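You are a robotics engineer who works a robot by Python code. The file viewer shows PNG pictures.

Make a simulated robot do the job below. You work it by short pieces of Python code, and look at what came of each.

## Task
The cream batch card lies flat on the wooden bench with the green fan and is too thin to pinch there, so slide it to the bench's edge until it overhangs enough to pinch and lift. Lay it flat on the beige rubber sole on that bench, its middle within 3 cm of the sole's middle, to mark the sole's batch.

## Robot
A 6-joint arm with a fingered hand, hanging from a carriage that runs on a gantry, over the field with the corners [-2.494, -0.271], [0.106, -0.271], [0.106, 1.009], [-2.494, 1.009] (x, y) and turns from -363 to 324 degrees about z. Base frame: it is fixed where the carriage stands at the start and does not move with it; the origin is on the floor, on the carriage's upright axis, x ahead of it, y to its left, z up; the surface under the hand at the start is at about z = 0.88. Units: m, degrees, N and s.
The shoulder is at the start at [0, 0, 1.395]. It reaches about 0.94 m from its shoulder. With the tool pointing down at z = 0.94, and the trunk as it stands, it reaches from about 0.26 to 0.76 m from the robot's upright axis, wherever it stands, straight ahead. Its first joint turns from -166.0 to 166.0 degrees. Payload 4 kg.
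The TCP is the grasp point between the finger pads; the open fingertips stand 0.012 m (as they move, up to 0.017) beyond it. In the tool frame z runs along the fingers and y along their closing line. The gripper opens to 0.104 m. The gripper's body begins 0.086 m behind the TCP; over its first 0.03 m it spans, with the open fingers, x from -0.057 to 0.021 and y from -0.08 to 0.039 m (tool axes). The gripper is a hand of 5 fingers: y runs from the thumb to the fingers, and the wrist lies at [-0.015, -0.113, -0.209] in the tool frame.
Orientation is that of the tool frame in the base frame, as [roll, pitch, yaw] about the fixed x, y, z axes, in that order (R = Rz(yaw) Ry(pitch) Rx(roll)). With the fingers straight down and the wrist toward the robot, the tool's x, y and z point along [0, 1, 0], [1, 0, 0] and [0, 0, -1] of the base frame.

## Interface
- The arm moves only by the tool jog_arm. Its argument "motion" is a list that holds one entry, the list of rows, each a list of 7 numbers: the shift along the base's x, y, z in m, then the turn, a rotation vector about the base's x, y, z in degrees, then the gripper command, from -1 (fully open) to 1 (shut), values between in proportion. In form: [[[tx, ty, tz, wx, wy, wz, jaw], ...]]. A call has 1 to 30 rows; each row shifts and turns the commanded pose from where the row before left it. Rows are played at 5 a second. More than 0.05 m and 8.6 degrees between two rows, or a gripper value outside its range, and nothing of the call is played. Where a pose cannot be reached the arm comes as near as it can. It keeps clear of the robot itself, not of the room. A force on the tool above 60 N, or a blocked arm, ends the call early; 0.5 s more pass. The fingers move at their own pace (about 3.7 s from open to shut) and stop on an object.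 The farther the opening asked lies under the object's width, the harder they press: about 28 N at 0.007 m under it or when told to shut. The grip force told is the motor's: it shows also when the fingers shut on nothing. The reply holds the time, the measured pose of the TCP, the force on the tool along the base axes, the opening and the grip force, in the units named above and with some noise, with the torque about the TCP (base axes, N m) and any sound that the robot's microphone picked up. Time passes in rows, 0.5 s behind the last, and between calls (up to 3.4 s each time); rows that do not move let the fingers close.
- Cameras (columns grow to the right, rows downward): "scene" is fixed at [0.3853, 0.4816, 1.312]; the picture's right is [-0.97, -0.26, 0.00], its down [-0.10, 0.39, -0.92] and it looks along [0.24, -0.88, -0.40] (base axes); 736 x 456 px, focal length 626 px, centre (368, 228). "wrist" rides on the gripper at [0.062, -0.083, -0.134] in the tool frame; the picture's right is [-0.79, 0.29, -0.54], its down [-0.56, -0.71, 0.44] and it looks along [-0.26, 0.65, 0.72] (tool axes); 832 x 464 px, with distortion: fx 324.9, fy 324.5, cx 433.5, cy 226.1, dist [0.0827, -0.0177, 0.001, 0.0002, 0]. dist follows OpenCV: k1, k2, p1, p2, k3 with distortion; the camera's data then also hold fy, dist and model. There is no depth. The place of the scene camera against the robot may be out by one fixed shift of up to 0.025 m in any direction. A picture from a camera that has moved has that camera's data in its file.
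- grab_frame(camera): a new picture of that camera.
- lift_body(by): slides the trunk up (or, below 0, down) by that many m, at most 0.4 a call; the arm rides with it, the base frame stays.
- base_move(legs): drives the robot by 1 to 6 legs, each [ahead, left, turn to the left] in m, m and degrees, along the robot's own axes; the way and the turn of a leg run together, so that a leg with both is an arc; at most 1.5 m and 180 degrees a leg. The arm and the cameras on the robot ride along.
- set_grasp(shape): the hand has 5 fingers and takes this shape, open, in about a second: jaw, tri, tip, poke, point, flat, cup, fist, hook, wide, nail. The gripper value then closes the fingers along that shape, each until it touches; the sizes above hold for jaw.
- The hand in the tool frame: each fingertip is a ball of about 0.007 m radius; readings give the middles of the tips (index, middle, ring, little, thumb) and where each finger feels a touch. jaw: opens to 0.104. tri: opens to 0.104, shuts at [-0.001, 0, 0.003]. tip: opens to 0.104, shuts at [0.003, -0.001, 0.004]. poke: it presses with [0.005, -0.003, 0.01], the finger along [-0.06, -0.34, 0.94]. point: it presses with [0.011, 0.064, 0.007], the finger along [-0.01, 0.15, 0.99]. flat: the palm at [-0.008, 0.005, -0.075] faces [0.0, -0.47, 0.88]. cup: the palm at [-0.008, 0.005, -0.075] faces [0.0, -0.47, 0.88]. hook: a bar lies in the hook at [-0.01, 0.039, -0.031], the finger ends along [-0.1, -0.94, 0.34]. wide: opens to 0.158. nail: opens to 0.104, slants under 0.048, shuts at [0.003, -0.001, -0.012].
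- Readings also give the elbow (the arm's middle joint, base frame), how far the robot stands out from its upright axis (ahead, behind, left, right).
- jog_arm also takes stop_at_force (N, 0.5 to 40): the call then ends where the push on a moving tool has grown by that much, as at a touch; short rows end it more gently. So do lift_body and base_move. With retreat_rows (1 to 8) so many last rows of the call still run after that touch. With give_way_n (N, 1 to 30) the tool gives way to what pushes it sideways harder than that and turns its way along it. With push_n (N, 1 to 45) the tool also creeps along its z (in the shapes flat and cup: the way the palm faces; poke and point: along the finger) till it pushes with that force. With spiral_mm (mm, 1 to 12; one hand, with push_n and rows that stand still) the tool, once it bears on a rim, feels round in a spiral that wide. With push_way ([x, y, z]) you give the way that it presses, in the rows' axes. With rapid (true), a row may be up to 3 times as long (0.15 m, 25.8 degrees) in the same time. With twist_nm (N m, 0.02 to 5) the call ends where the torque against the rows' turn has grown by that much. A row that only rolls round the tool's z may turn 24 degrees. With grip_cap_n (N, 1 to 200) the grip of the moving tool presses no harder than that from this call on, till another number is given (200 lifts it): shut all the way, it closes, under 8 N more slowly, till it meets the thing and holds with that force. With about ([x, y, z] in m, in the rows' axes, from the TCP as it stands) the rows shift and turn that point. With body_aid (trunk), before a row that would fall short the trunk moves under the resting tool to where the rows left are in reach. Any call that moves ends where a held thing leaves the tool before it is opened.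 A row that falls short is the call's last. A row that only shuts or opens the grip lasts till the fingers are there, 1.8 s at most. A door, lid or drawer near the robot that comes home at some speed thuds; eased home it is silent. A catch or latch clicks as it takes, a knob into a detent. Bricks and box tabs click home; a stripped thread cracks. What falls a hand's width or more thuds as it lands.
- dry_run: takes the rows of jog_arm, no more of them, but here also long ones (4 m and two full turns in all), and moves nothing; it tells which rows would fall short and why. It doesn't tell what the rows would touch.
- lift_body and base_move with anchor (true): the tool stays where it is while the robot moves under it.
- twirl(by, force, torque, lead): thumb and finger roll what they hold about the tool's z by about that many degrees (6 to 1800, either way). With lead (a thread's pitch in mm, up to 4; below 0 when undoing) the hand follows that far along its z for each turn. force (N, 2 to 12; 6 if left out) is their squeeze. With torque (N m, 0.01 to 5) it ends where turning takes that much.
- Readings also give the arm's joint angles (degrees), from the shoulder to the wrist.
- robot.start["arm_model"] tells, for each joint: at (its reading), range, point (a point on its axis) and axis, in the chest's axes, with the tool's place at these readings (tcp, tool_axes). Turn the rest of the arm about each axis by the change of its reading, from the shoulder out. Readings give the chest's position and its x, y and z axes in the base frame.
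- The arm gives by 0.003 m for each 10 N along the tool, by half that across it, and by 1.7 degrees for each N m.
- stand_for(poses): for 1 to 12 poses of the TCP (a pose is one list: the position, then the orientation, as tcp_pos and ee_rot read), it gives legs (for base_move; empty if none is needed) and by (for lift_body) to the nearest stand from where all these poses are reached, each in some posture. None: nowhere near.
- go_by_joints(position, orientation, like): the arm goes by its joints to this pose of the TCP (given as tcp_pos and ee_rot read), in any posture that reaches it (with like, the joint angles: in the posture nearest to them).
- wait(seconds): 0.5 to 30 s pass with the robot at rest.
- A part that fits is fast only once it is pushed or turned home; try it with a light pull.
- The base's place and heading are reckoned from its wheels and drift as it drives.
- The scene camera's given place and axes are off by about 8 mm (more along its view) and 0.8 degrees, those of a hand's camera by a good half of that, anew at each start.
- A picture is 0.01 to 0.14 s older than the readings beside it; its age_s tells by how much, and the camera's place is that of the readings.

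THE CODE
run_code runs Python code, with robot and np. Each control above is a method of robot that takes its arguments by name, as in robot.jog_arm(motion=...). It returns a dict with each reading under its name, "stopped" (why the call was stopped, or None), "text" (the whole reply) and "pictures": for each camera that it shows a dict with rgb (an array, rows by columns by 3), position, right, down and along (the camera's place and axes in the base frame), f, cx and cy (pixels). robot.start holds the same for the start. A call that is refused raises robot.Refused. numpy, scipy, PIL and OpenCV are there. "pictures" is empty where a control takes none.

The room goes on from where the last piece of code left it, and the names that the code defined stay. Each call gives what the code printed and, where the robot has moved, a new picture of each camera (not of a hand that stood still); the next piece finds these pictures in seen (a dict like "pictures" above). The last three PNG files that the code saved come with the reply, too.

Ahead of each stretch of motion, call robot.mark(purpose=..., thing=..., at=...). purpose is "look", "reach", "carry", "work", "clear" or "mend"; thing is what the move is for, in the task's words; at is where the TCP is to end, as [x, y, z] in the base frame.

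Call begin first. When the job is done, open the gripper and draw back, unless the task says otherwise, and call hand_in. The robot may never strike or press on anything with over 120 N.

Request:
begin()

```text
The code runs in /workdir/runs/start0.
time: 0.0
tcp_pos: [0.5172, 0.0632, 1.1405]
ee_rot: [-180.0, 0.0, 90.0]
contact_force: [0.6, -0.3, 0.0]
moment: [-0.01, -0.01, 0.01]
opening: 0.1037
grip_force: 0.1
shape: jaw
fingertips: [[0.0109, 0.0583, 0.0037], [-0.01, 0.0588, 0.0036], [-0.0314, 0.0589, -0.0005], [-0.0552, 0.0546, -0.018], [0.0003, -0.0584, 0.0019]]
joint angles: [-5.3, 29.3, 0.0, 121.8, -7.7, -114.4, 11.3]
elbow: [0.2162, 0.0201, 1.0869]
trunk travel left (down, up): [-0.346, 0.252]
robot x, y, heading: [0.0011, 0.001, -0.1]
stands out: [0.593, 0.094, 0.142, 0.1]
chest position: [0.0008, 0.0004, 1.3954]
chest axes: [[1.0, 0.0, 0.0], [0.0, 1.0, 0.0], [0.0, 0.0, 1.0]]
at 0 s; pictures: scene, wrist
```

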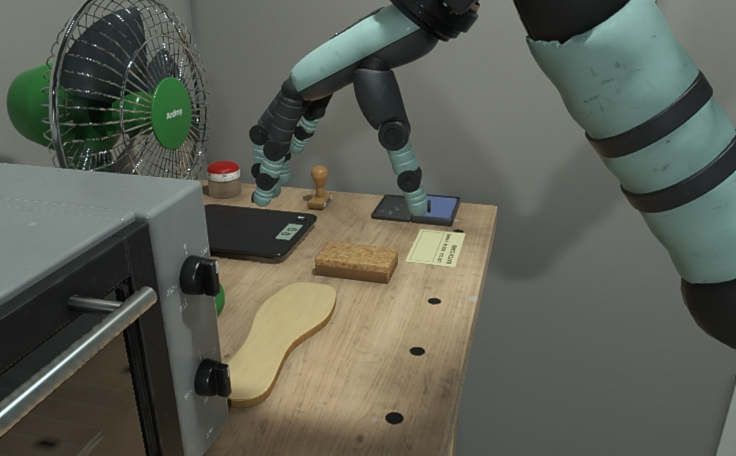

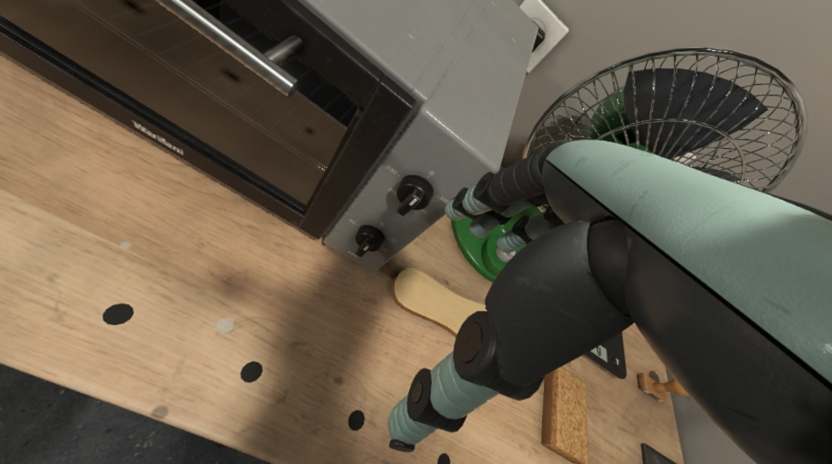

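```python
from PIL import Image
import cv2
s=robot.start
for k,v in s.items():
    if k not in('pictures','text'): print(k,v)
for c,p in s['pictures'].items():
    print(c,{k:v for k,v in p.items() if k!='rgb'})
im=s['pictures']['scene']['rgb']
Image.fromarray(im[150:456,180:540]).resize((1440,1224),Image.LANCZOS).save('a.png')
Image.fromarray(s['pictures']['wrist']['rgb']).resize((1664,928),Image.LANCZOS).save('b.png')
```

```text
stopped None
time 0.0
tcp_pos [0.5172, 0.0632, 1.1405]
ee_rot [-180.0, 0.0, 90.0]
contact_force [0.6, -0.3, 0.0]
moment [-0.01, -0.01, 0.01]
opening 0.1037
grip_force 0.1
shape jaw
fingertips [[0.0109, 0.0583, 0.0037], [-0.01, 0.0588, 0.0036], [-0.0314, 0.0589, -0.0005], [-0.0552, 0.0546, -0.018], [0.0003, -0.0584, 0.0019]]
joint angles [-5.3, 29.3, 0.0, 121.8, -7.7, -114.4, 11.3]
elbow [0.2162, 0.0201, 1.0869]
trunk travel left (down, up) [-0.346, 0.252]
robot x, y, heading [0.0011, 0.001, -0.1]
stands out [0.593, 0.094, 0.142, 0.1]
chest position [0.0008, 0.0004, 1.3954]
chest axes [[1.0, 0.0, 0.0], [0.0, 1.0, 0.0], [0.0, 0.0, 1.0]]
arm_model {'at': [-5.3, 29.32, 0.0, 121.78, -7.7, -114.42, 11.25], 'range': [[-164.0, 164.0], [-66.0, 124.0], [0.0, 0.0], [2.0, 147.0], [-84.0, 84.0], [-115.0, 115.0], [-172.0, 172.0]], 'point': [[0.0, 0.0, 0.1028], [0.0, 0.0, 0.0], [0.055, 0.0051, -0.0983], [0.2159, 0.02, -0.3093], [0.3669, 0.034, -0.1121], [0.4032, 0.0479, -0.0443], [0.4453, 0.0479, -0.1002]], 'axis': [[0.0, 0.0, -1.0], [0.0923, -0.9957, 0.0], [0.0, 0.0, 0.0], [0.0923, -0.9957, 0.0], [0.8718, 0.0808, -0.4832], [0.1559, -0.9808, 0.1173], [0.6018, 0.0002, -0.7986]], 'slides': [False, False, False, False, False, False, False], 'tcp': [0.5167, 0.0629, -0.2536], 'tool_axes': [[0.0, 1.0, 0.0002], [1.0, 0.0, 0.0], [0.0, 0.0002, -1.0]]}
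scene {'position': array([0.3853, 0.4816, 1.312 ]), 'right': array([-0.9662, -0.258 ,  0.    ]), 'down': array([-0.1038,  0.3888, -0.9155]), 'along': array([ 0.2362, -0.8845, -0.4024]), 'f': 626.4, 'cx': 368.0, 'cy': 228.0, 'age_s': 0.048}
wrist {'position': array([0.4326, 0.1241, 1.2763]), 'right': array([ 0.289 , -0.7891,  0.542 ]), 'down': array([-0.7054, -0.5583, -0.4366]), 'along': array([ 0.6471, -0.2561, -0.7181]), 'f': 324.9, 'cx': 433.5, 'cy': 226.1, 'fy': 324.5, 'dist': array([ 0.0827, -0.0177,  0.001 ,  0.0002,  0.    ]), 'model': 'radial', 'age_s': 0.021}
at 0 s; pictures: a.png, b.png
```

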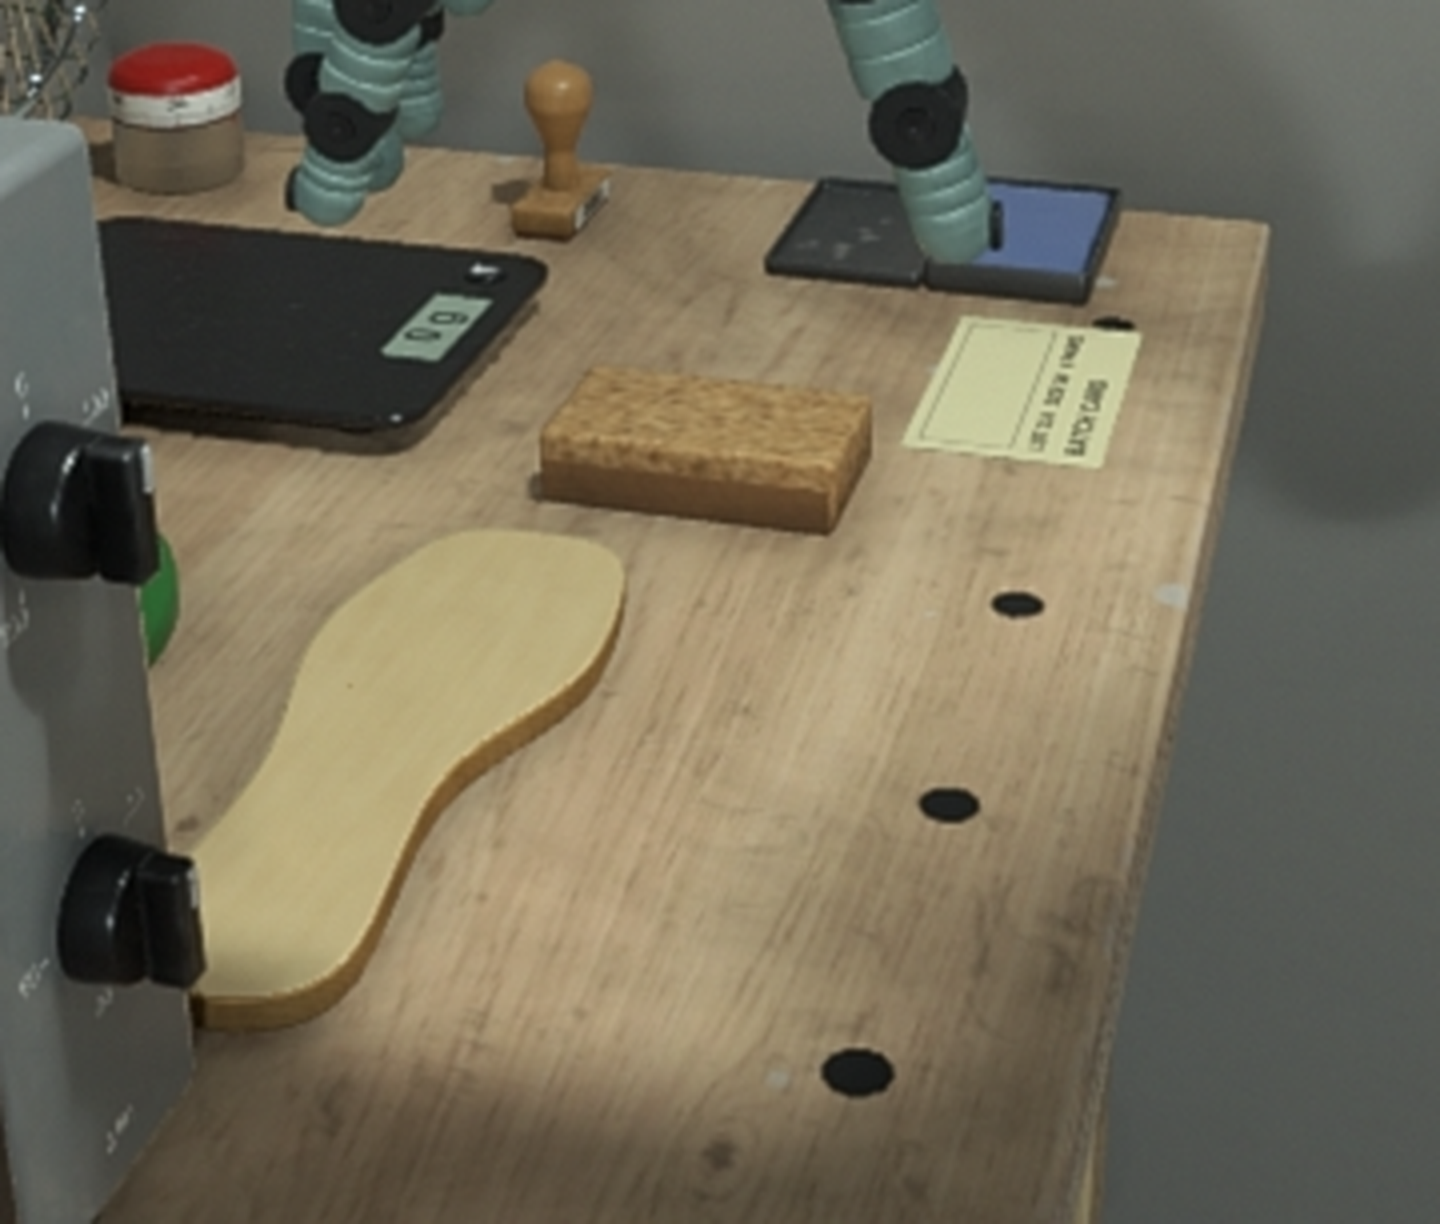

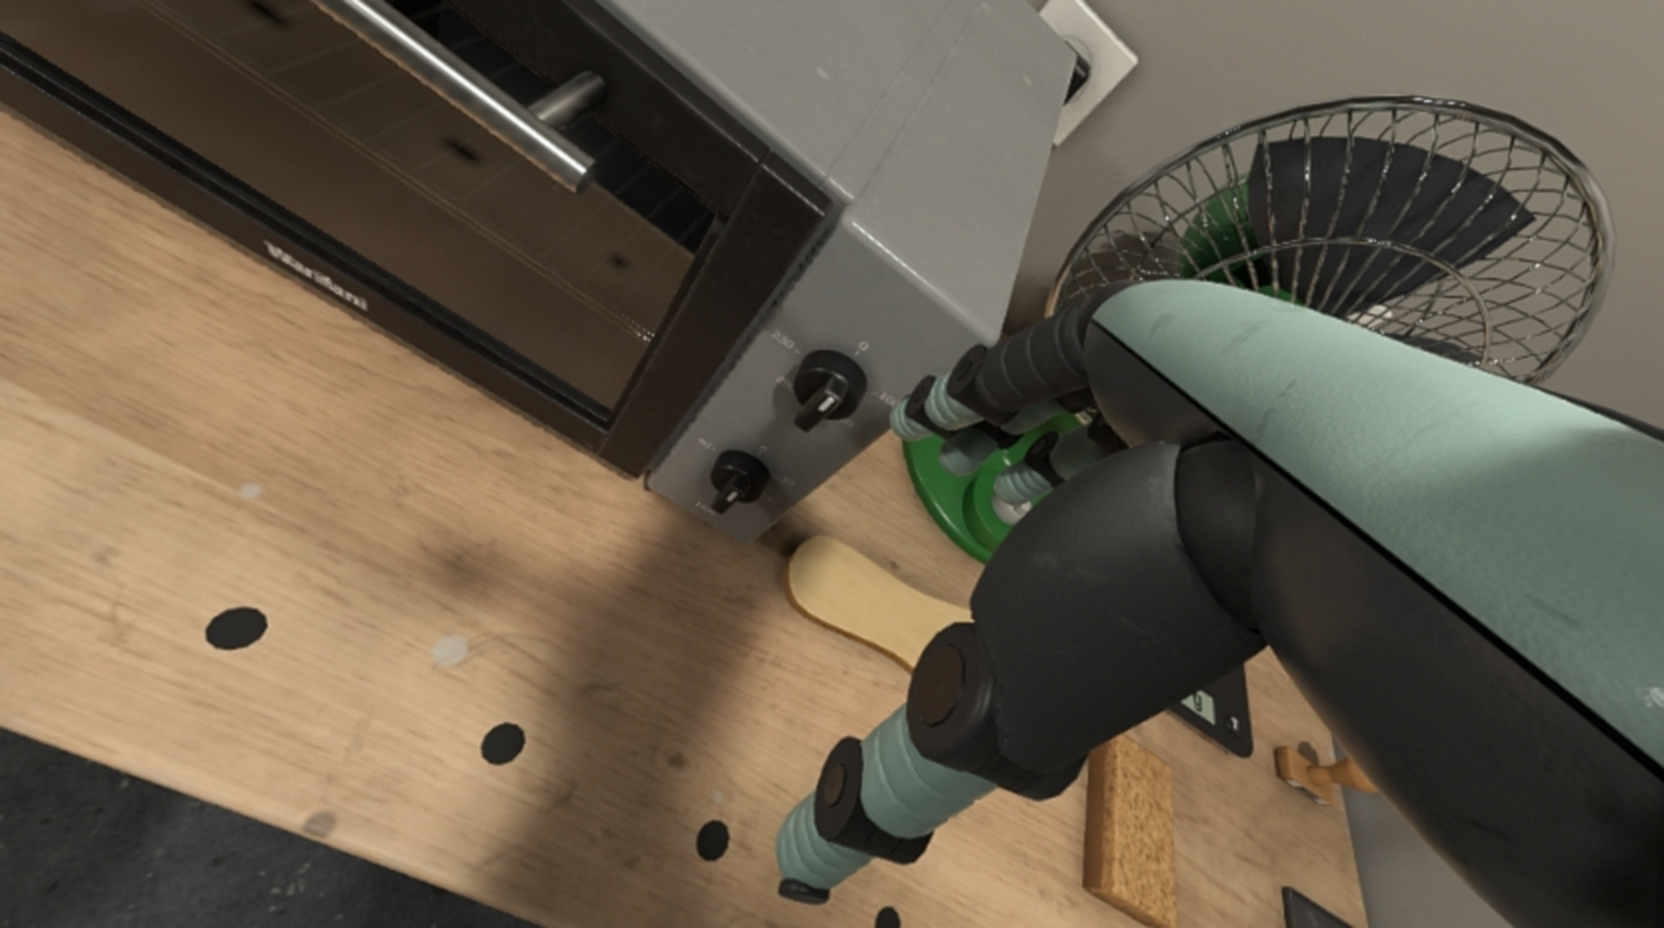

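```python
from scipy.spatial.transform import Rotation as Rot
np.set_printoptions(precision=4,suppress=True,linewidth=150)
def ray(p,u,v):
    if 'dist' in p:
        K=np.array([[p['f'],0,p['cx']],[0,p['fy'],p['cy']],[0,0,1]])
        x,y=cv2.undistortPointsIter(np.array([[[u,v]]],float),K,np.array(p['dist'],float),None,None,(3,100,1e-9))[0,0]
    else:
        x=(u-p['cx'])/p['f'];y=(v-p['cy'])/p['f']
    d=np.array(p['along'])+x*np.array(p['right'])+y*np.array(p['down'])
    return np.array(p['position']),d/np.linalg.norm(d)
def onz(p,u,v,z):
    o,d=ray(p,u,v);return o+d*(z-o[2])/d[2]
def proj(p,P):
    q=np.array(P)-p['position'];c=np.array([q@p['right'],q@p['down'],q@p['along']])
    if 'dist' in p:
        K=np.array([[p['f'],0,p['cx']],[0,p['fy'],p['cy']],[0,0,1]])
        return cv2.projectPoints(c[None],np.zeros(3),np.zeros(3),K,np.array(p['dist'],float))[0][0,0]
    return np.array([p['cx']+p['f']*c[0]/c[2],p['cy']+p['f']*c[1]/c[2]])
def tri(rs):
    A=np.zeros((3,3));b=np.zeros(3)
    for o,d in rs:
        M=np.eye(3)-np.outer(d,d);A+=M;b+=M@o
    P=np.linalg.solve(A,b)
    return P,[np.linalg.norm(np.cross(P-o,d)) for o,d in rs]
S0=s['pictures']['scene'];W0=s['pictures']['wrist']
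A=lambda u,v:(180+(u+.5)/4-.5,150+(v+.5)/4-.5)
B=lambda u,v:((u+.5)/2-.5,(v+.5)/2-.5)
pts={'c1':(963,316),'c2':(1142,332),'c3':(1102,467),'c4':(902,445),'h1':(857,1072),'h2':(949,805),'h3':(1017,604),'h5':(1113,324),'e1':(1268,226),'e2':(1200,560),'e3':(1085,1200),'soleToe':(530,535),'soleHeel':(240,997),'cork1':(832,533),'cork2':(541,499),'ink1':(1085,303),'ink2':(767,273),'spot':(778,1078)}
for k,uv in pts.items(): print(k,onz(S0,*A(*uv),0.88))
print()
ptw={'h0':(236,628),'h1':(503,743),'h2':(712,840),'h3':(888,920),'e1':(0,728),'e2':(530,925),'cork1':(1085,885),'heel':(800,555),'spot':(450,651),'ink':(1285,888)}
for k,uv in ptw.items(): print(k,onz(W0,*B(*uv),0.88))
for k in ['h1','h2','h3','cork1','spot']:
    print(k,tri([ray(S0,*A(*pts[k])),ray(W0,*B(*ptw[k]))]))
R0=Rot.from_euler('xyz',s['ee_rot'],degrees=True).as_matrix()
for t in s['fingertips']:
    P=np.array(s['tcp_pos'])+R0@t
    print(P,proj(S0,P),(proj(S0,P)-[180,150])*4,proj(W0,P)*2)
```

```text
c1 [ 0.5517 -0.4885  0.88  ]
c2 [ 0.4757 -0.4915  0.88  ]
c3 [ 0.4752 -0.3632  0.88  ]
c4 [ 0.5517 -0.3618  0.88  ]
h1 [ 0.4901 -0.0126  0.88  ]
h2 [ 0.4896 -0.1333  0.88  ]
h3 [ 0.4894 -0.2545  0.88  ]
h5 [ 0.4886 -0.4966  0.88  ]
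e1 [ 0.4336 -0.6275  0.88  ]
e2 [ 0.4325 -0.3011  0.88  ]
e3 [0.4279 0.017  0.88  ]
soleToe [ 0.6652 -0.2577  0.88  ]
soleHeel [0.6542 0.001  0.88  ]
cork1 [ 0.5615 -0.2869  0.88  ]
cork2 [ 0.6705 -0.2845  0.88  ]
ink1 [ 0.5032 -0.5159  0.88  ]
ink2 [ 0.6446 -0.5128  0.88  ]
spot [ 0.5089 -0.0053  0.88  ]

h0 [0.4933 0.2214 0.88  ]
h1 [0.4942 0.1011 0.88  ]
h2 [ 0.4947 -0.019   0.88  ]
h3 [ 0.4983 -0.1392  0.88  ]
e1 [0.4374 0.2505 0.88  ]
e2 [0.4377 0.0465 0.88  ]
cork1 [ 0.5714 -0.2936  0.88  ]
heel [0.6707 0.0009 0.88  ]
spot [0.5197 0.1473 0.88  ]
ink [ 0.656  -0.5258  0.88  ]
h1 (array([0.4713, 0.1067, 0.9849]), [np.float64(0.0065105582994429475), np.float64(0.006510558299442853)])
h2 (array([0.4706, 0.0198, 0.9881]), [np.float64(0.007034966396070172), np.float64(0.007034966396070059)])
h3 (array([ 0.4711, -0.0647,  0.992 ]), [np.float64(0.0085285401243343), np.float64(0.008528540124334301)])
cork1 (array([ 0.5687, -0.2988,  0.8743]), [np.float64(0.004524413326251805), np.float64(0.0045244133262517345)])
spot (array([0.4816, 0.139 , 1.0097]), [np.float64(0.00940247194132252), np.float64(0.009402471941322531)])
[0.5755 0.0741 1.1368] [264.4868 204.591 ] [337.9472 218.3642] [883.274  414.3473]
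[0.576  0.0532 1.1369] [274.5928 194.9933] [378.3714 179.973 ] [934.2892 450.0252]
[0.5761 0.0318 1.141 ] [284.3913 181.317 ] [417.565 125.268] [992.0334 480.8073]
[0.5718 0.008  1.1585] [298.7517 152.8334] [475.0068  11.3334] [1085.3071  510.1798]
[0.4588 0.0635 1.1386] [418.5211 212.3191] [954.0842 249.2765] [769.1944 835.7471]
at 0 s; pictures: none, as the robot has not moved
```

```python
def projN(p,P):
    q=P-np.array(p['position']);c=np.stack([q@p['right'],q@p['down'],q@p['along']],-1)
    x=c[...,0]/c[...,2];y=c[...,1]/c[...,2]
    if 'dist' in p:
        k1,k2,p1,p2,k3=p['dist'];r2=x*x+y*y;g=1+k1*r2+k2*r2**2+k3*r2**3
        bad=(r2>3.2)|(c[...,2]<=0)
        x,y=x*g+2*p1*x*y+p2*(r2+2*x*x),y*g+p1*(r2+2*y*y)+2*p2*x*y
        x=np.where(bad,-99,x)
    return p['cx']+p['f']*x,p['cy']+p.get('fy',p['f'])*y
def top(p,z,x0,x1,y0,y1,res=0.0004,grid=0.02):
    # picture: up = +x, left = +y
    xs=np.arange(x1,x0,-res);ys=np.arange(y1,y0,-res)
    X,Y=np.meshgrid(xs,ys,indexing='ij')
    u,v=projN(p,np.stack([X,Y,np.full_like(X,z)],-1))
    im=cv2.remap(np.ascontiguousarray(p['rgb']),u.astype('f4'),v.astype('f4'),cv2.INTER_CUBIC)
    ov=im.copy()
    for x in np.arange(np.ceil(x0/grid)*grid,x1,grid):
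        r=int(round((x1-x)/res));cv2.line(ov,(0,r),(im.shape[1],r),(0,0,255),1);cv2.putText(im,'%.2f'%x,(2,r-2),0,0.45,(255,0,0),1);cv2.putText(ov,'%.2f'%x,(2,r-2),0,0.45,(255,0,0),1)
    for y in np.arange(np.ceil(y0/grid)*grid,y1,grid):
        c=int(round((y1-y)/res));cv2.line(ov,(c,0),(c,im.shape[0]),(0,0,255),1);cv2.putText(im,'%.2f'%y,(c+1,12),0,0.4,(255,0,0),1);cv2.putText(ov,'%.2f'%y,(c+1,12),0,0.4,(255,0,0),1)
    return cv2.addWeighted(im,0.75,ov,0.25,0)
Image.fromarray(top(S0,0.89,0.40,0.80,-0.55,0.05)).save('a.png')
Image.fromarray(top(W0,0.89,0.40,0.80,-0.55,0.05)).save('b.png')
g=robot.grab_frame(camera='scene');print(g['text'])
Image.fromarray(g['pictures']['scene']['rgb'][0:240,0:520]).resize((1560,720),Image.LANCZOS).save('c.png')
```

```text
taken
at 0 s; pictures: a.png, b.png, c.png
```

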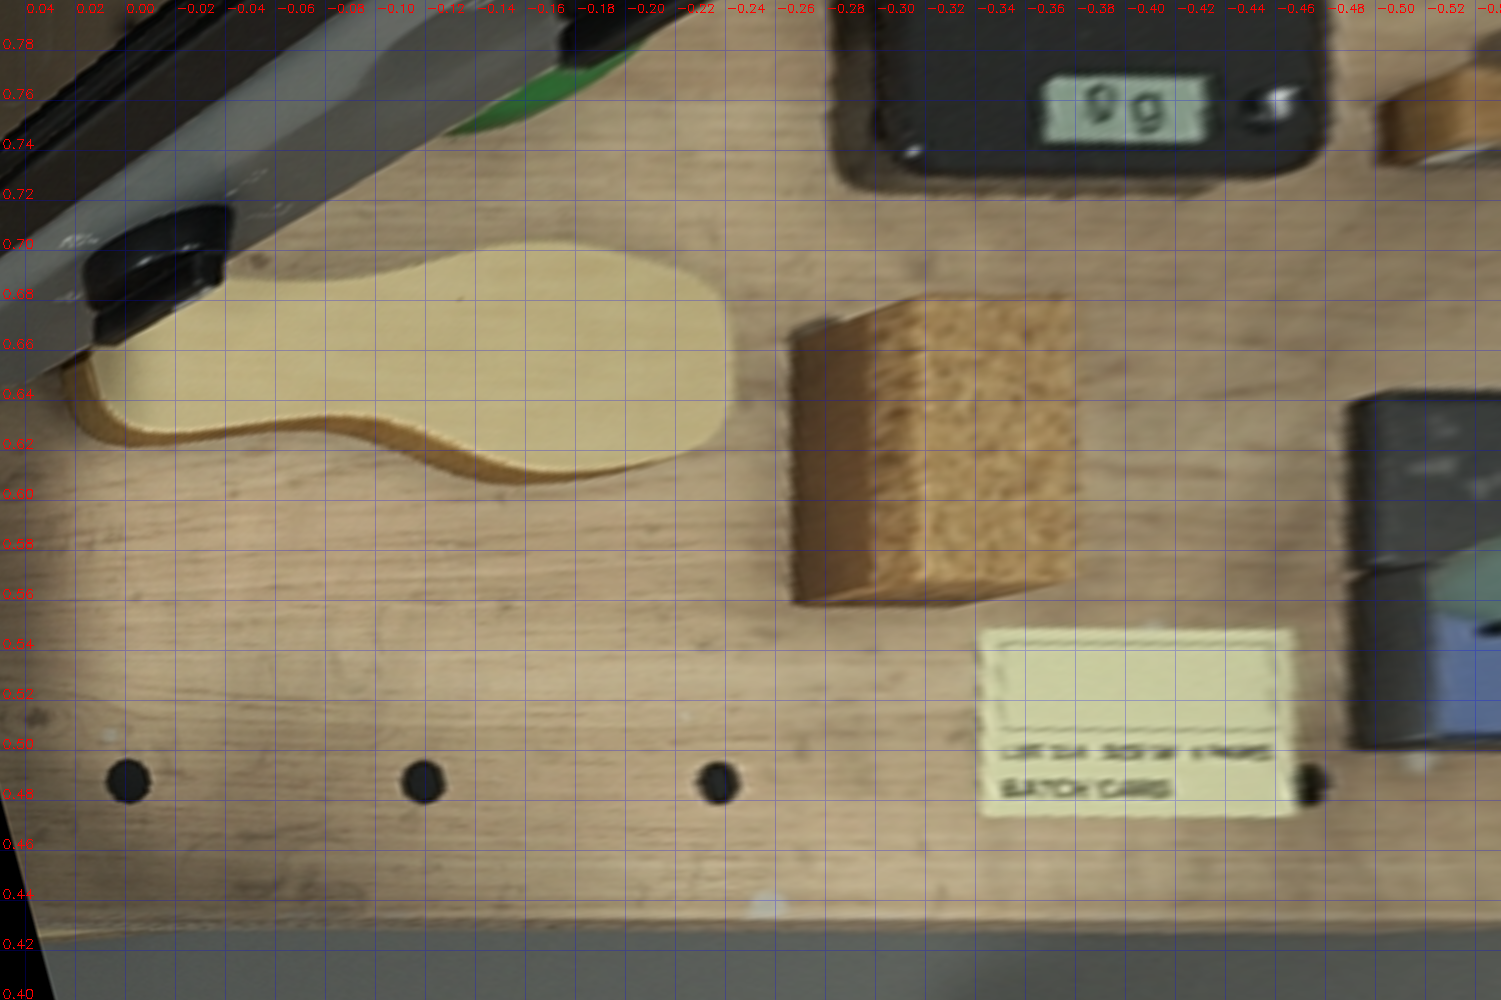

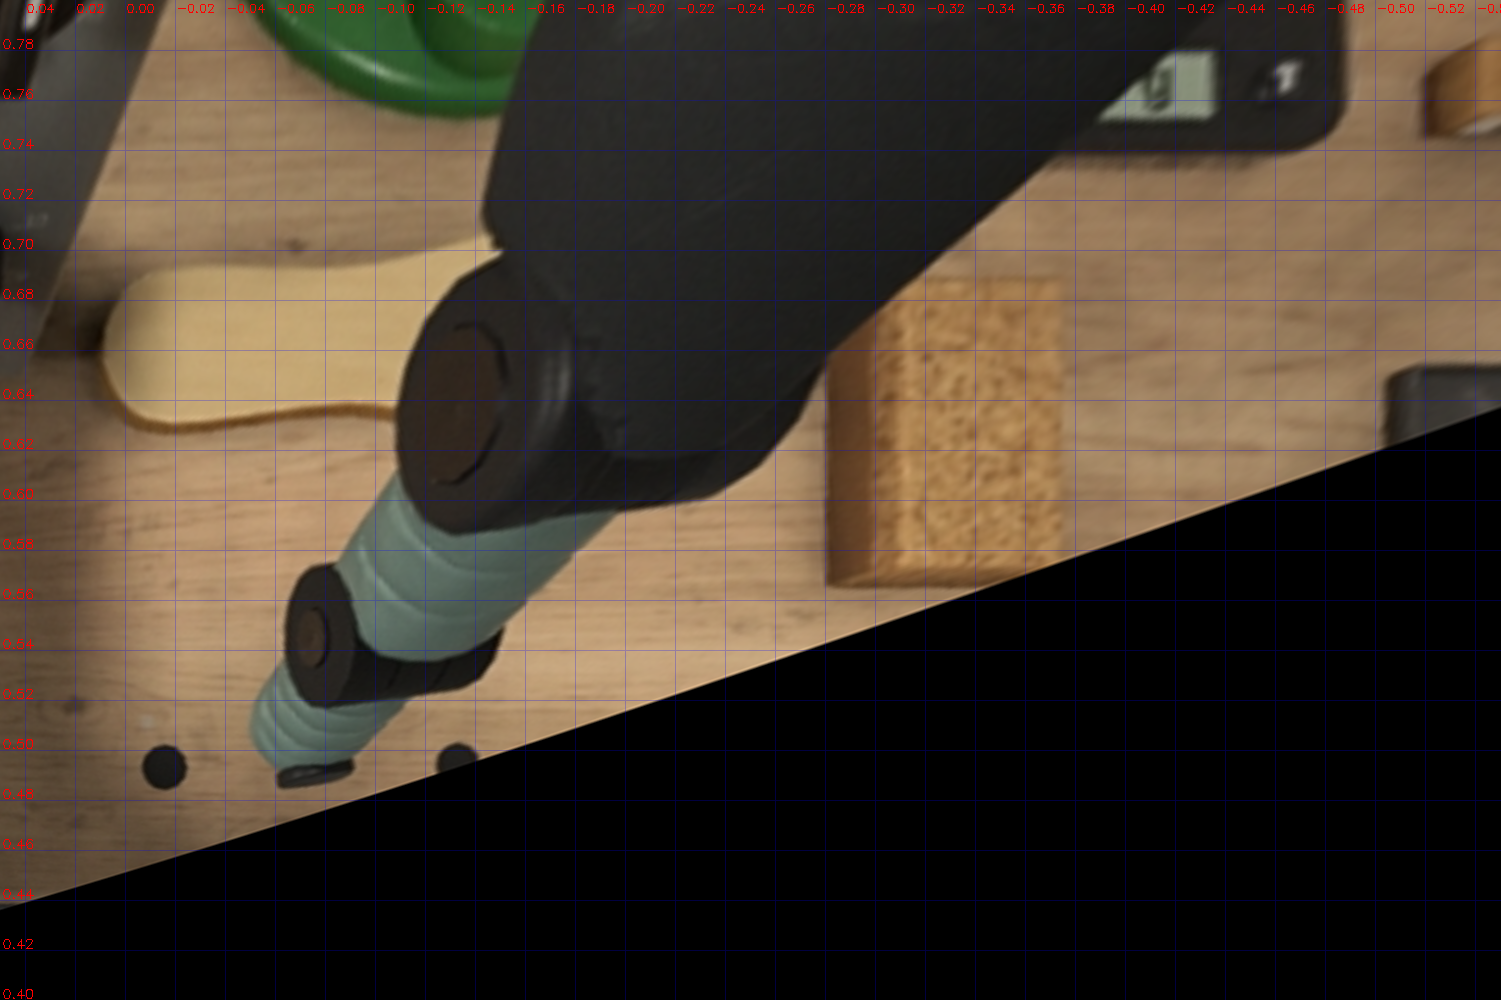

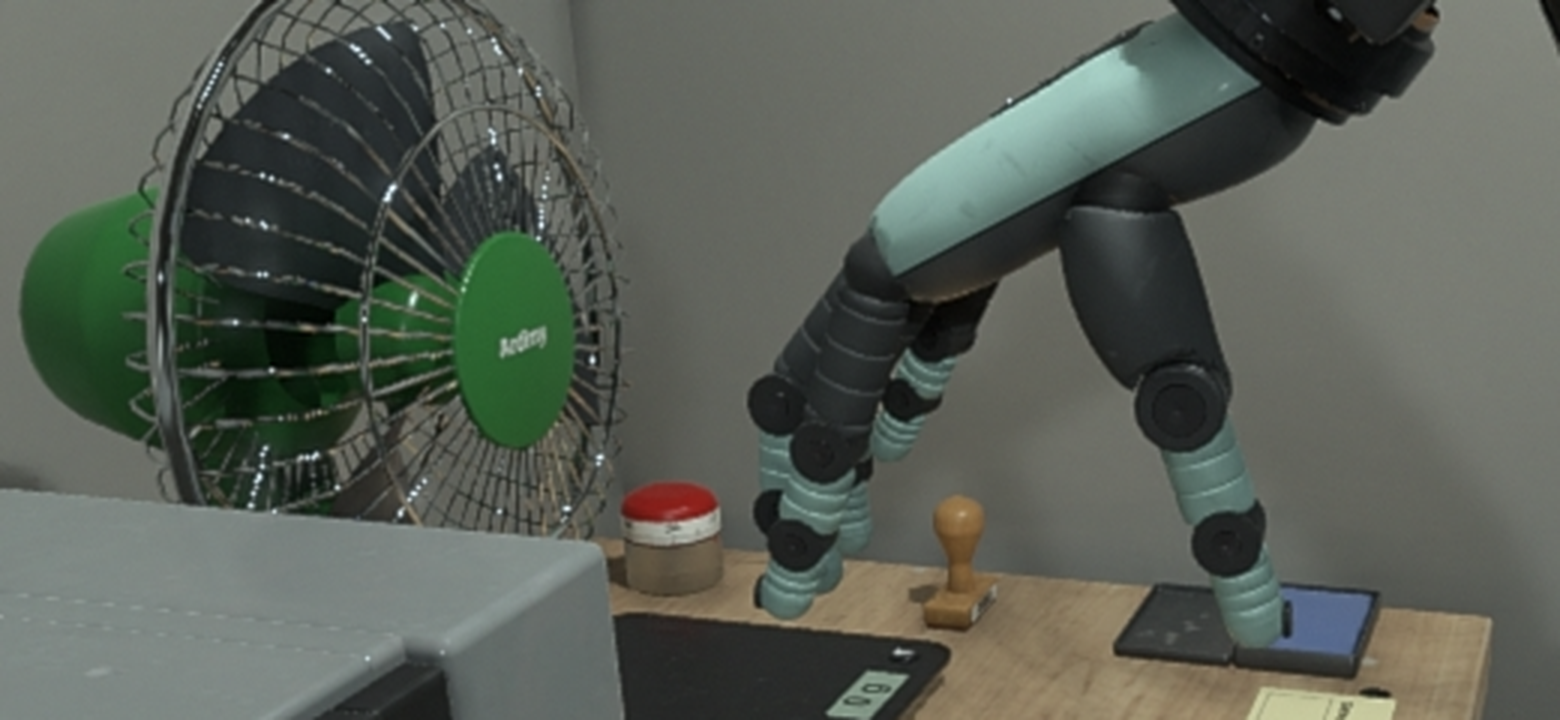

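```python
from scipy.optimize import least_squares
M=s['arm_model']
def fk(q,chest):
    T=np.eye(4);P=[]
    for i in range(7):
        a=np.array(M['axis'][i]);p=np.array(M['point'][i])
        P.append((T@np.r_[p,1])[:3]+chest)
        if np.linalg.norm(a)<.5: continue
        R=Rot.from_rotvec(a/np.linalg.norm(a)*np.radians(q[i]-M['at'][i])).as_matrix()
        G=np.eye(4);G[:3,:3]=R;G[:3,3]=p-R@p;T=T@G
    return (T@np.r_[M['tcp'],1])[:3]+chest,T[:3,:3]@np.array(M['tool_axes']).T,np.array(P)
idx=[0,1,3,4,5,6]
def ik(p,R,chest,q0=None):
    q0=np.array(M['at'] if q0 is None else q0,float)
    lo=np.array(M['range'])[idx,0];hi=np.array(M['range'])[idx,1]
    def f(x):
        q=np.zeros(7);q[idx]=x;a,b,_=fk(q,chest)
        return np.r_[a-p,0.2*Rot.from_matrix(b@R.T).as_rotvec()]
    r=least_squares(f,np.clip(q0[idx],lo+.01,hi-.01),bounds=(lo,hi));q=np.zeros(7);q[idx]=r.x
    return q,np.linalg.norm(r.fun)
def RB(th,yaw=0):
    t=np.radians(th);z=np.array([np.cos(t),0,-np.sin(t)]);x=np.array([0,1.,0])
    return Rot.from_euler('z',yaw,degrees=True).as_matrix()@np.stack([x,np.cross(z,x),z],1)
for ch in ([0,0,1.395],[0,0,1.22],[0,-0.25,1.395]):
    print(ch);q=None
    for nm,p,th in [('hover',[.475,-.43,.91],72),('slide0',[.475,-.43,.87],72),('slide1',[.40,-.43,.87],72),('mid',[.40,-.43,.87],40),('pinch',[.418,-.43,.88],12),('lift',[.42,-.42,.96],20),('mid',[.5,-.25,.98],30),('place',[.64,-.125,.93],42),('rel',[.62,-.125,.905],42)]:
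        q,e=ik(np.array(p),RB(th),np.array(ch),q);P=fk(q,np.array(ch))[2]
        print(' ',nm,q.round(0),round(e,4),'elbow',P[3].round(2),'wr',P[5].round(2))
print(robot.stand_for(poses=[list(p)+list(Rot.from_matrix(RB(th)).as_euler('xyz',degrees=True)) for p,th in [([.475,-.43,.87],72),([.418,-.43,.88],12),([.64,-.125,.92],42)]])['text'])
```

```text
[0, 0, 1.395]
  hover [ 63.  36.   0.  53. -63. -35.  -1.] 0.0 elbow [ 0.11 -0.23  1.11] wr [ 0.3  -0.44  1.07]
  slide0 [ 63.  37.   0.  44. -58. -30. -10.] 0.0 elbow [ 0.12 -0.23  1.12] wr [ 0.3  -0.44  1.03]
  slide1 [ 71.  31.   0.  55. -69. -34.  -5.] 0.0 elbow [ 0.07 -0.21  1.09] wr [ 0.23 -0.44  1.03]
  mid [ 78.  38.   0.  15. -75.   4. -36.] 0.0155 elbow [ 0.05 -0.26  1.12] wr [ 0.17 -0.43  0.93]
  pinch [ 75.  31.   0.  21. -76.  25. -36.] 0.0718 elbow [ 0.06 -0.22  1.09] wr [ 0.18 -0.38  0.9 ]
  lift [ 76.  36.   0.  20. -84.  21. -34.] 0.0181 elbow [ 0.06 -0.25  1.12] wr [ 0.18 -0.42  0.94]
  mid [ 55.   6.   0.  84. -55.   7.  -0.] 0.0 elbow [ 0.04 -0.06  1.03] wr [ 0.26 -0.26  0.99]
  place [ 23.  12.   0.  76. -23.  -3.  -1.] 0.0 elbow [ 0.11 -0.04  1.04] wr [ 0.41 -0.14  0.99]
  rel [ 24.  10.   0.  74. -24.   0.  -2.] 0.0 elbow [ 0.09 -0.04  1.03] wr [ 0.39 -0.14  0.96]
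[0, 0, 1.22]
  hover [  43.   46.    0.   84.   84. -115. -117.] 0.0511 elbow [ 0.22 -0.2   0.99] wr [ 0.32 -0.41  1.12]
  slide0 [  43.   45.    0.   82.   84. -115. -119.] 0.0666 elbow [ 0.21 -0.2   0.98] wr [ 0.32 -0.41  1.1 ]
  slide1 [  48.   37.    0.   93.   84. -115. -120.] 0.0507 elbow [ 0.17 -0.19  0.94] wr [ 0.26 -0.4   1.08]
  mid [  47.   31.    0.  109.   84. -115. -112.] 0.1443 elbow [ 0.15 -0.17  0.92] wr [ 0.23 -0.36  1.09]
  pinch [  46.   30.    0.  119.   84. -115. -104.] 0.2266 elbow [ 0.15 -0.16  0.91] wr [ 0.21 -0.33  1.11]
  lift [  46.   34.    0.  123.   84. -115.  -99.] 0.1732 elbow [ 0.17 -0.17  0.93] wr [ 0.21 -0.32  1.14]
  mid [  27.   30.    0.  131.   84. -110.  -94.] 0.1114 elbow [ 0.19 -0.1   0.91] wr [ 0.27 -0.22  1.14]
  place [  3.  36.   0. 111.  84. -86. -85.] 0.1178 elbow [ 0.25 -0.01  0.94] wr [ 0.42 -0.1   1.13]
  rel [  3.  33.   0. 114.  84. -86. -85.] 0.1213 elbow [ 0.23 -0.01  0.92] wr [ 0.4  -0.1   1.12]
[0, -0.25, 1.395]
  hover [ 43.   4.   0. 103. -54. -47.  17.] 0.0 elbow [ 0.05 -0.29  1.02] wr [ 0.3  -0.44  1.07]
  slide0 [ 42.   3.   0.  97. -47. -42.   9.] 0.0 elbow [ 0.04 -0.29  1.02] wr [ 0.3  -0.44  1.03]
  slide1 [ 54.  -5.   0. 106. -61. -41.  12.] 0.0 elbow [ 0.   -0.25  1.02] wr [ 0.23 -0.44  1.03]
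  mid [ 66.  -8.   0.  85. -66.   2. -12.] 0.0 elbow [-0.01 -0.24  1.02] wr [ 0.17 -0.44  0.92]
  pinch [ 62.   8.   0.  39. -84.  36. -46.] 0.0127 elbow [ 0.04 -0.33  1.03] wr [ 0.19 -0.44  0.83]
  lift [ 61.  -8.   0.  86. -64.  22. -11.] 0.0 elbow [-0.01 -0.24  1.02] wr [ 0.18 -0.43  0.92]
  mid [  5. -15.   0. 105.  -5.   7.   0.] 0.0 elbow [-0.06 -0.25  1.02] wr [ 0.26 -0.26  0.99]
  place [-18.  10.   0.  78.  18.  -4.   0.] 0.0 elbow [ 0.1  -0.22  1.03] wr [ 0.41 -0.14  0.99]
  rel [-20.   8.   0.  77.  19.   0.   2.] 0.0 elbow [ 0.08 -0.22  1.03] wr [ 0.39 -0.14  0.96]
legs: [[-0.075, -0.15, 0.0]]
by: -0.2
at 0 s; pictures: scene, wrist
```

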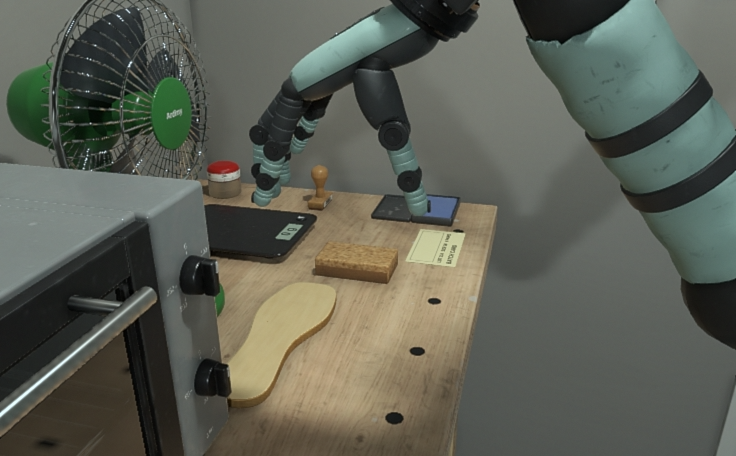

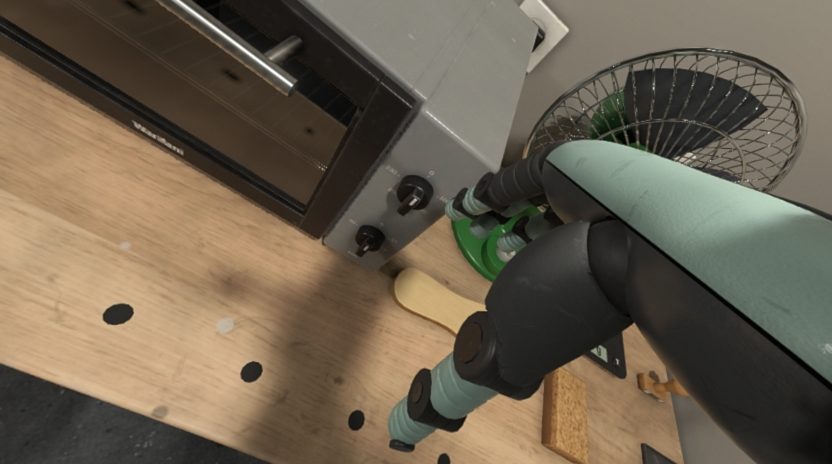

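```python
for ch in ([-0.10,-0.24,1.245],[-0.08,-0.24,1.265],[-0.12,-0.24,1.235]):
    print(ch);q=None
    for nm,p,th in [('start',np.array([.517,.063,-.254])+ch,90),('way',[.45,-.30,.96],80),('hover',[.475,-.43,.91],70),('slide0',[.475,-.43,.87],70),('slide1',[.40,-.43,.87],70),('mid',[.40,-.43,.87],40),('pinch',[.418,-.43,.88],10),('lift',[.42,-.42,.96],20),('mid',[.5,-.25,.98],30),('place',[.64,-.125,.93],42),('rel',[.62,-.125,.905],42)]:
        q,e=ik(np.array(p),RB(th),np.array(ch),q);P=fk(q,np.array(ch))[2]
        print(' ',nm,q.round(0),round(e,4),'elbow',P[3].round(2),'wr',P[5].round(2))
```

```text
[-0.1, -0.24, 1.245]
  start [  -5.   29.    0.  122.   -8. -114.   11.] 0.0 elbow [ 0.12 -0.22  0.94] wr [ 0.3  -0.19  1.2 ]
  way [  5.  24.   0. 119.  30. -97. -34.] 0.0 elbow [ 0.09 -0.26  0.92] wr [ 0.3  -0.31  1.15]
  hover [ 15.  35.   0. 102.  84. -99. -94.] 0.0457 elbow [ 0.14 -0.3   0.96] wr [ 0.31 -0.43  1.12]
  slide0 [ 14.  33.   0. 100.  84. -97. -95.] 0.0645 elbow [ 0.13 -0.3   0.95] wr [ 0.32 -0.42  1.1 ]
  slide1 [  19.   24.    0.  113.   84. -103.  -97.] 0.0418 elbow [ 0.08 -0.3   0.92] wr [ 0.24 -0.44  1.08]
  mid [  18.   20.    0.  125.   84. -101.  -95.] 0.1304 elbow [ 0.06 -0.29  0.91] wr [ 0.2  -0.42  1.09]
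  pinch [ 13.  20.   0. 134.  84. -93. -88.] 0.219 elbow [ 0.06 -0.28  0.9 ] wr [ 0.18 -0.38  1.11]
  lift [ 13.  23.   0. 137.  84. -96. -88.] 0.1533 elbow [ 0.08 -0.28  0.91] wr [ 0.18 -0.39  1.14]
  mid [  5.   3.   0. 114.  -5. -20.   2.] 0.0 elbow [-0.04 -0.25  0.87] wr [ 0.26 -0.26  0.99]
  place [-13.  26.   0.  81.  14. -22.  -4.] 0.0 elbow [ 0.09 -0.19  0.92] wr [ 0.41 -0.14  0.99]
  rel [-14.  22.   0.  83.  15. -20.  -4.] 0.0 elbow [ 0.07 -0.2   0.91] wr [ 0.39 -0.14  0.96]
[-0.08, -0.24, 1.265]
  start [  -5.   29.    0.  122.   -8. -114.   11.] 0.0 elbow [ 0.14 -0.22  0.96] wr [ 0.32 -0.19  1.22]
  way [  5.  20.   0. 122.  34. -96. -37.] 0.0 elbow [ 0.08 -0.25  0.93] wr [ 0.3  -0.31  1.15]
  hover [  16.   31.    0.  105.   84. -100.  -95.] 0.0481 elbow [ 0.14 -0.3   0.96] wr [ 0.31 -0.43  1.12]
  slide0 [ 15.  30.   0. 102.  84. -98. -95.] 0.0673 elbow [ 0.13 -0.3   0.96] wr [ 0.32 -0.43  1.1 ]
  slide1 [  19.   21.    0.  115.   84. -103.  -98.] 0.0467 elbow [ 0.08 -0.3   0.93] wr [ 0.25 -0.44  1.08]
  mid [  19.   18.    0.  126.   84. -103.  -96.] 0.1358 elbow [ 0.06 -0.29  0.92] wr [ 0.21 -0.42  1.1 ]
  pinch [ 14.  17.   0. 135.  84. -95. -89.] 0.2244 elbow [ 0.06 -0.28  0.92] wr [ 0.19 -0.39  1.12]
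  lift [ 14.  20.   0. 138.  84. -97. -89.] 0.1579 elbow [ 0.08 -0.28  0.93] wr [ 0.18 -0.39  1.15]
  mid [  5.  -1.   0. 115.  -6. -17.   2.] 0.0 elbow [-0.05 -0.24  0.89] wr [ 0.26 -0.26  0.99]
  place [-14.  23.   0.  84.  15. -21.  -4.] 0.0 elbow [ 0.09 -0.2   0.93] wr [ 0.41 -0.14  0.99]
  rel [-15.  19.   0.  85.  15. -18.  -4.] 0.0 elbow [ 0.07 -0.2   0.92] wr [ 0.39 -0.14  0.96]
[-0.12, -0.24, 1.235]
  start [  -5.   29.    0.  122.   -8. -114.   11.] 0.0 elbow [ 0.1  -0.22  0.93] wr [ 0.28 -0.19  1.19]
  way [  5.  28.   0. 115.  30. -97. -34.] 0.0 elbow [ 0.09 -0.26  0.92] wr [ 0.3  -0.31  1.15]
  hover [ 14.  38.   0.  99.  84. -98. -94.] 0.0488 elbow [ 0.13 -0.3   0.96] wr [ 0.31 -0.43  1.12]
  slide0 [ 13.  36.   0.  97.  84. -96. -94.] 0.0674 elbow [ 0.13 -0.3   0.95] wr [ 0.31 -0.42  1.1 ]
  slide1 [  17.   27.    0.  111.   84. -102.  -96.] 0.0423 elbow [ 0.07 -0.3   0.92] wr [ 0.24 -0.43  1.08]
  mid [  16.   23.    0.  123.   84. -100.  -93.] 0.1301 elbow [ 0.05 -0.29  0.9 ] wr [ 0.2  -0.41  1.09]
  pinch [ 11.  22.   0. 132.  84. -91. -87.] 0.2185 elbow [ 0.05 -0.27  0.9 ] wr [ 0.18 -0.38  1.11]
  lift [ 12.  26.   0. 134.  84. -94. -88.] 0.1535 elbow [ 0.07 -0.28  0.91] wr [ 0.18 -0.38  1.14]
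  mid [  5.   7.   0. 112.  -5. -21.   2.] 0.0 elbow [-0.04 -0.25  0.87] wr [ 0.26 -0.26  0.99]
  place [-13.  30.   0.  77.  14. -22.  -4.] 0.0 elbow [ 0.09 -0.19  0.93] wr [ 0.41 -0.14  0.99]
  rel [-13.  26.   0.  79.  14. -20.  -4.] 0.0 elbow [ 0.07 -0.19  0.91] wr [ 0.39 -0.14  0.96]
at 0 s; pictures: none, as the robot has not moved
```

```python
ch=np.array([-0.10,-0.24,1.255]);q=[30,20,0,90,-40,-50,10]
for nm,p,th in [('hover',[.46,-.42,.93],68),('slide0',[.495,-.43,.87],68),('slide1',[.42,-.43,.87],68),('mid',[.40,-.43,.87],40),('pinch',[.418,-.43,.88],10),('lift',[.42,-.42,.96],20),('mid',[.5,-.25,.98],30),('place',[.64,-.125,.93],42),('rel',[.62,-.125,.905],42)]:
    q,e=ik(np.array(p),RB(th),ch,q);P=fk(q,ch)[2]
    print(' ',nm,q.round(0),round(e,4),'elbow',P[3].round(2),'wr',P[5].round(2))
robot.mark(purpose='reach',thing='cream batch card',at=[0.417,-0.177,1.14])
r=robot.base_move(legs=[[-0.10,-0.24,0]]);print(r['text'])
r1=r
```

```text
hover [ 38.  25.   0. 107. -73. -57.  48.] 0.0 elbow [ 0.05 -0.36  0.93] wr [ 0.28 -0.43  1.08]
  slide0 [ 34.  22.   0.  95. -50. -51.  24.] 0.0 elbow [ 0.05 -0.34  0.92] wr [ 0.31 -0.44  1.02]
  slide1 [ 42.  15.   0. 108. -66. -51.  35.] 0.0 elbow [-0.   -0.33  0.9 ] wr [ 0.24 -0.44  1.02]
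  mid [ 48.  -1.   0. 105. -49. -13.  11.] 0.0 elbow [-0.08 -0.27  0.88] wr [ 0.17 -0.44  0.92]
  pinch [ 44.   4.   0.  79. -48.  32.  -6.] 0.0 elbow [-0.06 -0.28  0.88] wr [ 0.19 -0.44  0.8 ]
  lift [ 43.  -0.   0. 106. -41.   5.  11.] 0.0 elbow [-0.07 -0.27  0.88] wr [ 0.18 -0.43  0.92]
  mid [  5.   3.   0. 113.  -5. -18.   2.] 0.0 elbow [-0.05 -0.24  0.88] wr [ 0.26 -0.26  0.99]
  place [-13.  26.   0.  80.  14. -20.  -4.] 0.0 elbow [ 0.09 -0.19  0.93] wr [ 0.41 -0.14  0.99]
  rel [-14.  22.   0.  81.  15. -18.  -3.] 0.0 elbow [ 0.07 -0.2   0.92] wr [ 0.39 -0.14  0.96]
time: 2.0
tcp_pos: [0.4166, -0.1741, 1.1399]
ee_rot: [-180.0, 0.0, 90.0]
contact_force: [0.3, -0.2, -0.5]
moment: [-0.01, 0.02, 0.0]
opening: 0.1037
grip_force: 0.1
shape: jaw
fingertips: [[0.0109, 0.0583, 0.0037], [-0.01, 0.0588, 0.0036], [-0.0314, 0.0589, -0.0005], [-0.0552, 0.0546, -0.018], [0.0003, -0.0584, 0.0019]]
joint angles: [-5.3, 29.3, 0.0, 121.8, -7.7, -114.4, 11.3]
elbow: [0.115, -0.216, 1.0856]
trunk travel left (down, up): [-0.346, 0.252]
robot x, y, heading: [-0.0964, -0.2343, -0.0]
stands out: [0.593, 0.094, 0.142, 0.1]
chest position: [-0.1012, -0.237, 1.3952]
chest axes: [[1.0, 0.0, 0.0], [0.0, 1.0, -0.0001], [0.0, 0.0001, 1.0]]
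at 2 s; pictures: scene, wrist
```

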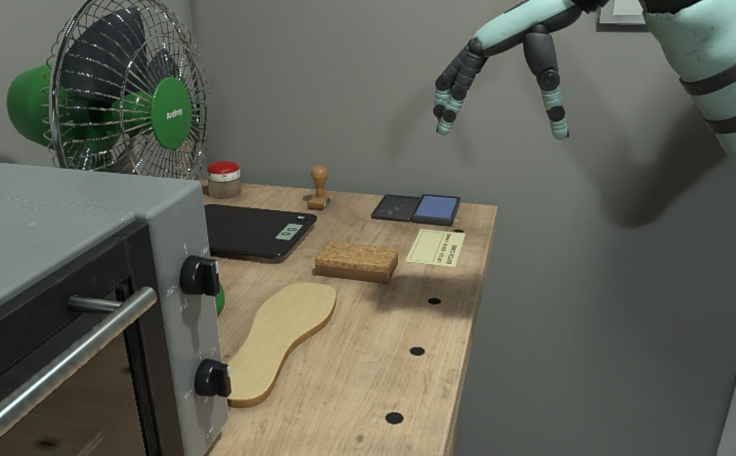

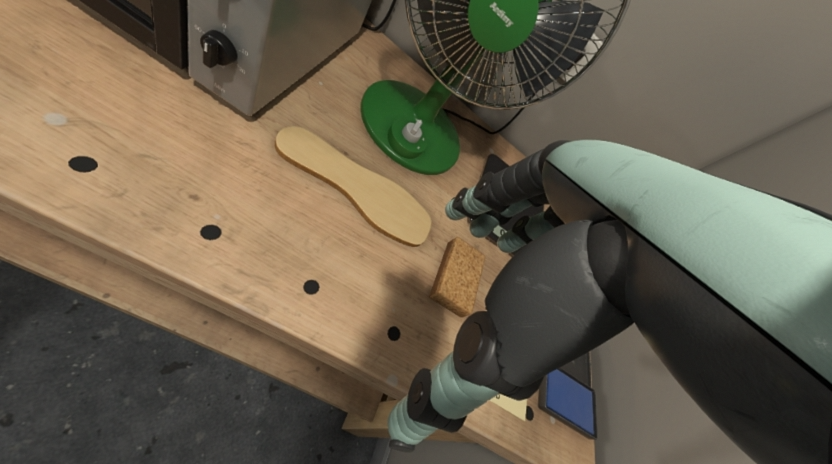

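```python
W1=seen['wrist'];S1=seen['scene']
def blob(p,u,v,r=16,thr=75):
    im=p['rgb'].astype(float).mean(2);u=int(u);v=int(v)
    sub=im[v-r:v+r+1,u-r:u+r+1]<thr
    n,l=cv2.connectedComponents(sub.astype('u1'));m=l==l[r,r]
    yy,xx=np.nonzero(m);return xx.mean()+u-r,yy.mean()+v-r
H={'a':[(W0,251,372),(W1,83,164)],'b':[(W0,356,420),(W1,211,232),(S1,394,418)],'c':[(W1,311,287),(S1,417,351)],'d':[(W1,394,333),(S1,434,301)]}
for k,L in H.items():
    uv=[(p,)+blob(p,u,v,thr=60) for p,u,v in L]
    print(k,[onz(*x,0.88)[:2] for x in uv],tri([ray(*x) for x in uv[:2]]))
Image.fromarray(top(W1,0.88,0.38,0.78,-0.56,0.04)).save('a.png')
Image.fromarray(top(W1,0.888,0.56,0.76,-0.28,0.04,res=0.00025,grid=0.01)).save('b.png')
Image.fromarray(W1['rgb']).resize((1664,928),Image.LANCZOS).save('c.png')
```

```text
a [array([0.494, 0.101]), array([0.4922, 0.1004])] (array([0.4936, 0.1012, 0.8781]), [np.float64(0.0006916476235977115), np.float64(0.0006916476235978228)])
b [array([ 0.4945, -0.0191]), array([ 0.493 , -0.0193]), array([ 0.49  , -0.0125])] (array([ 0.4941, -0.0192,  0.8789]), [np.float64(0.0006231675295882299), np.float64(0.0006231675295883726)])
c [array([ 0.4938, -0.1391]), array([ 0.4898, -0.1333])] (array([ 0.4927, -0.139 ,  0.877 ]), [np.float64(0.0021609236519017127), np.float64(0.002160923651901724)])
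d [array([ 0.4945, -0.2594]), array([ 0.4893, -0.2541])] (array([ 0.4924, -0.2594,  0.8782]), [np.float64(0.0026340553419913937), np.float64(0.00263405534199139)])
at 2 s; pictures: a.png, b.png, c.png
```

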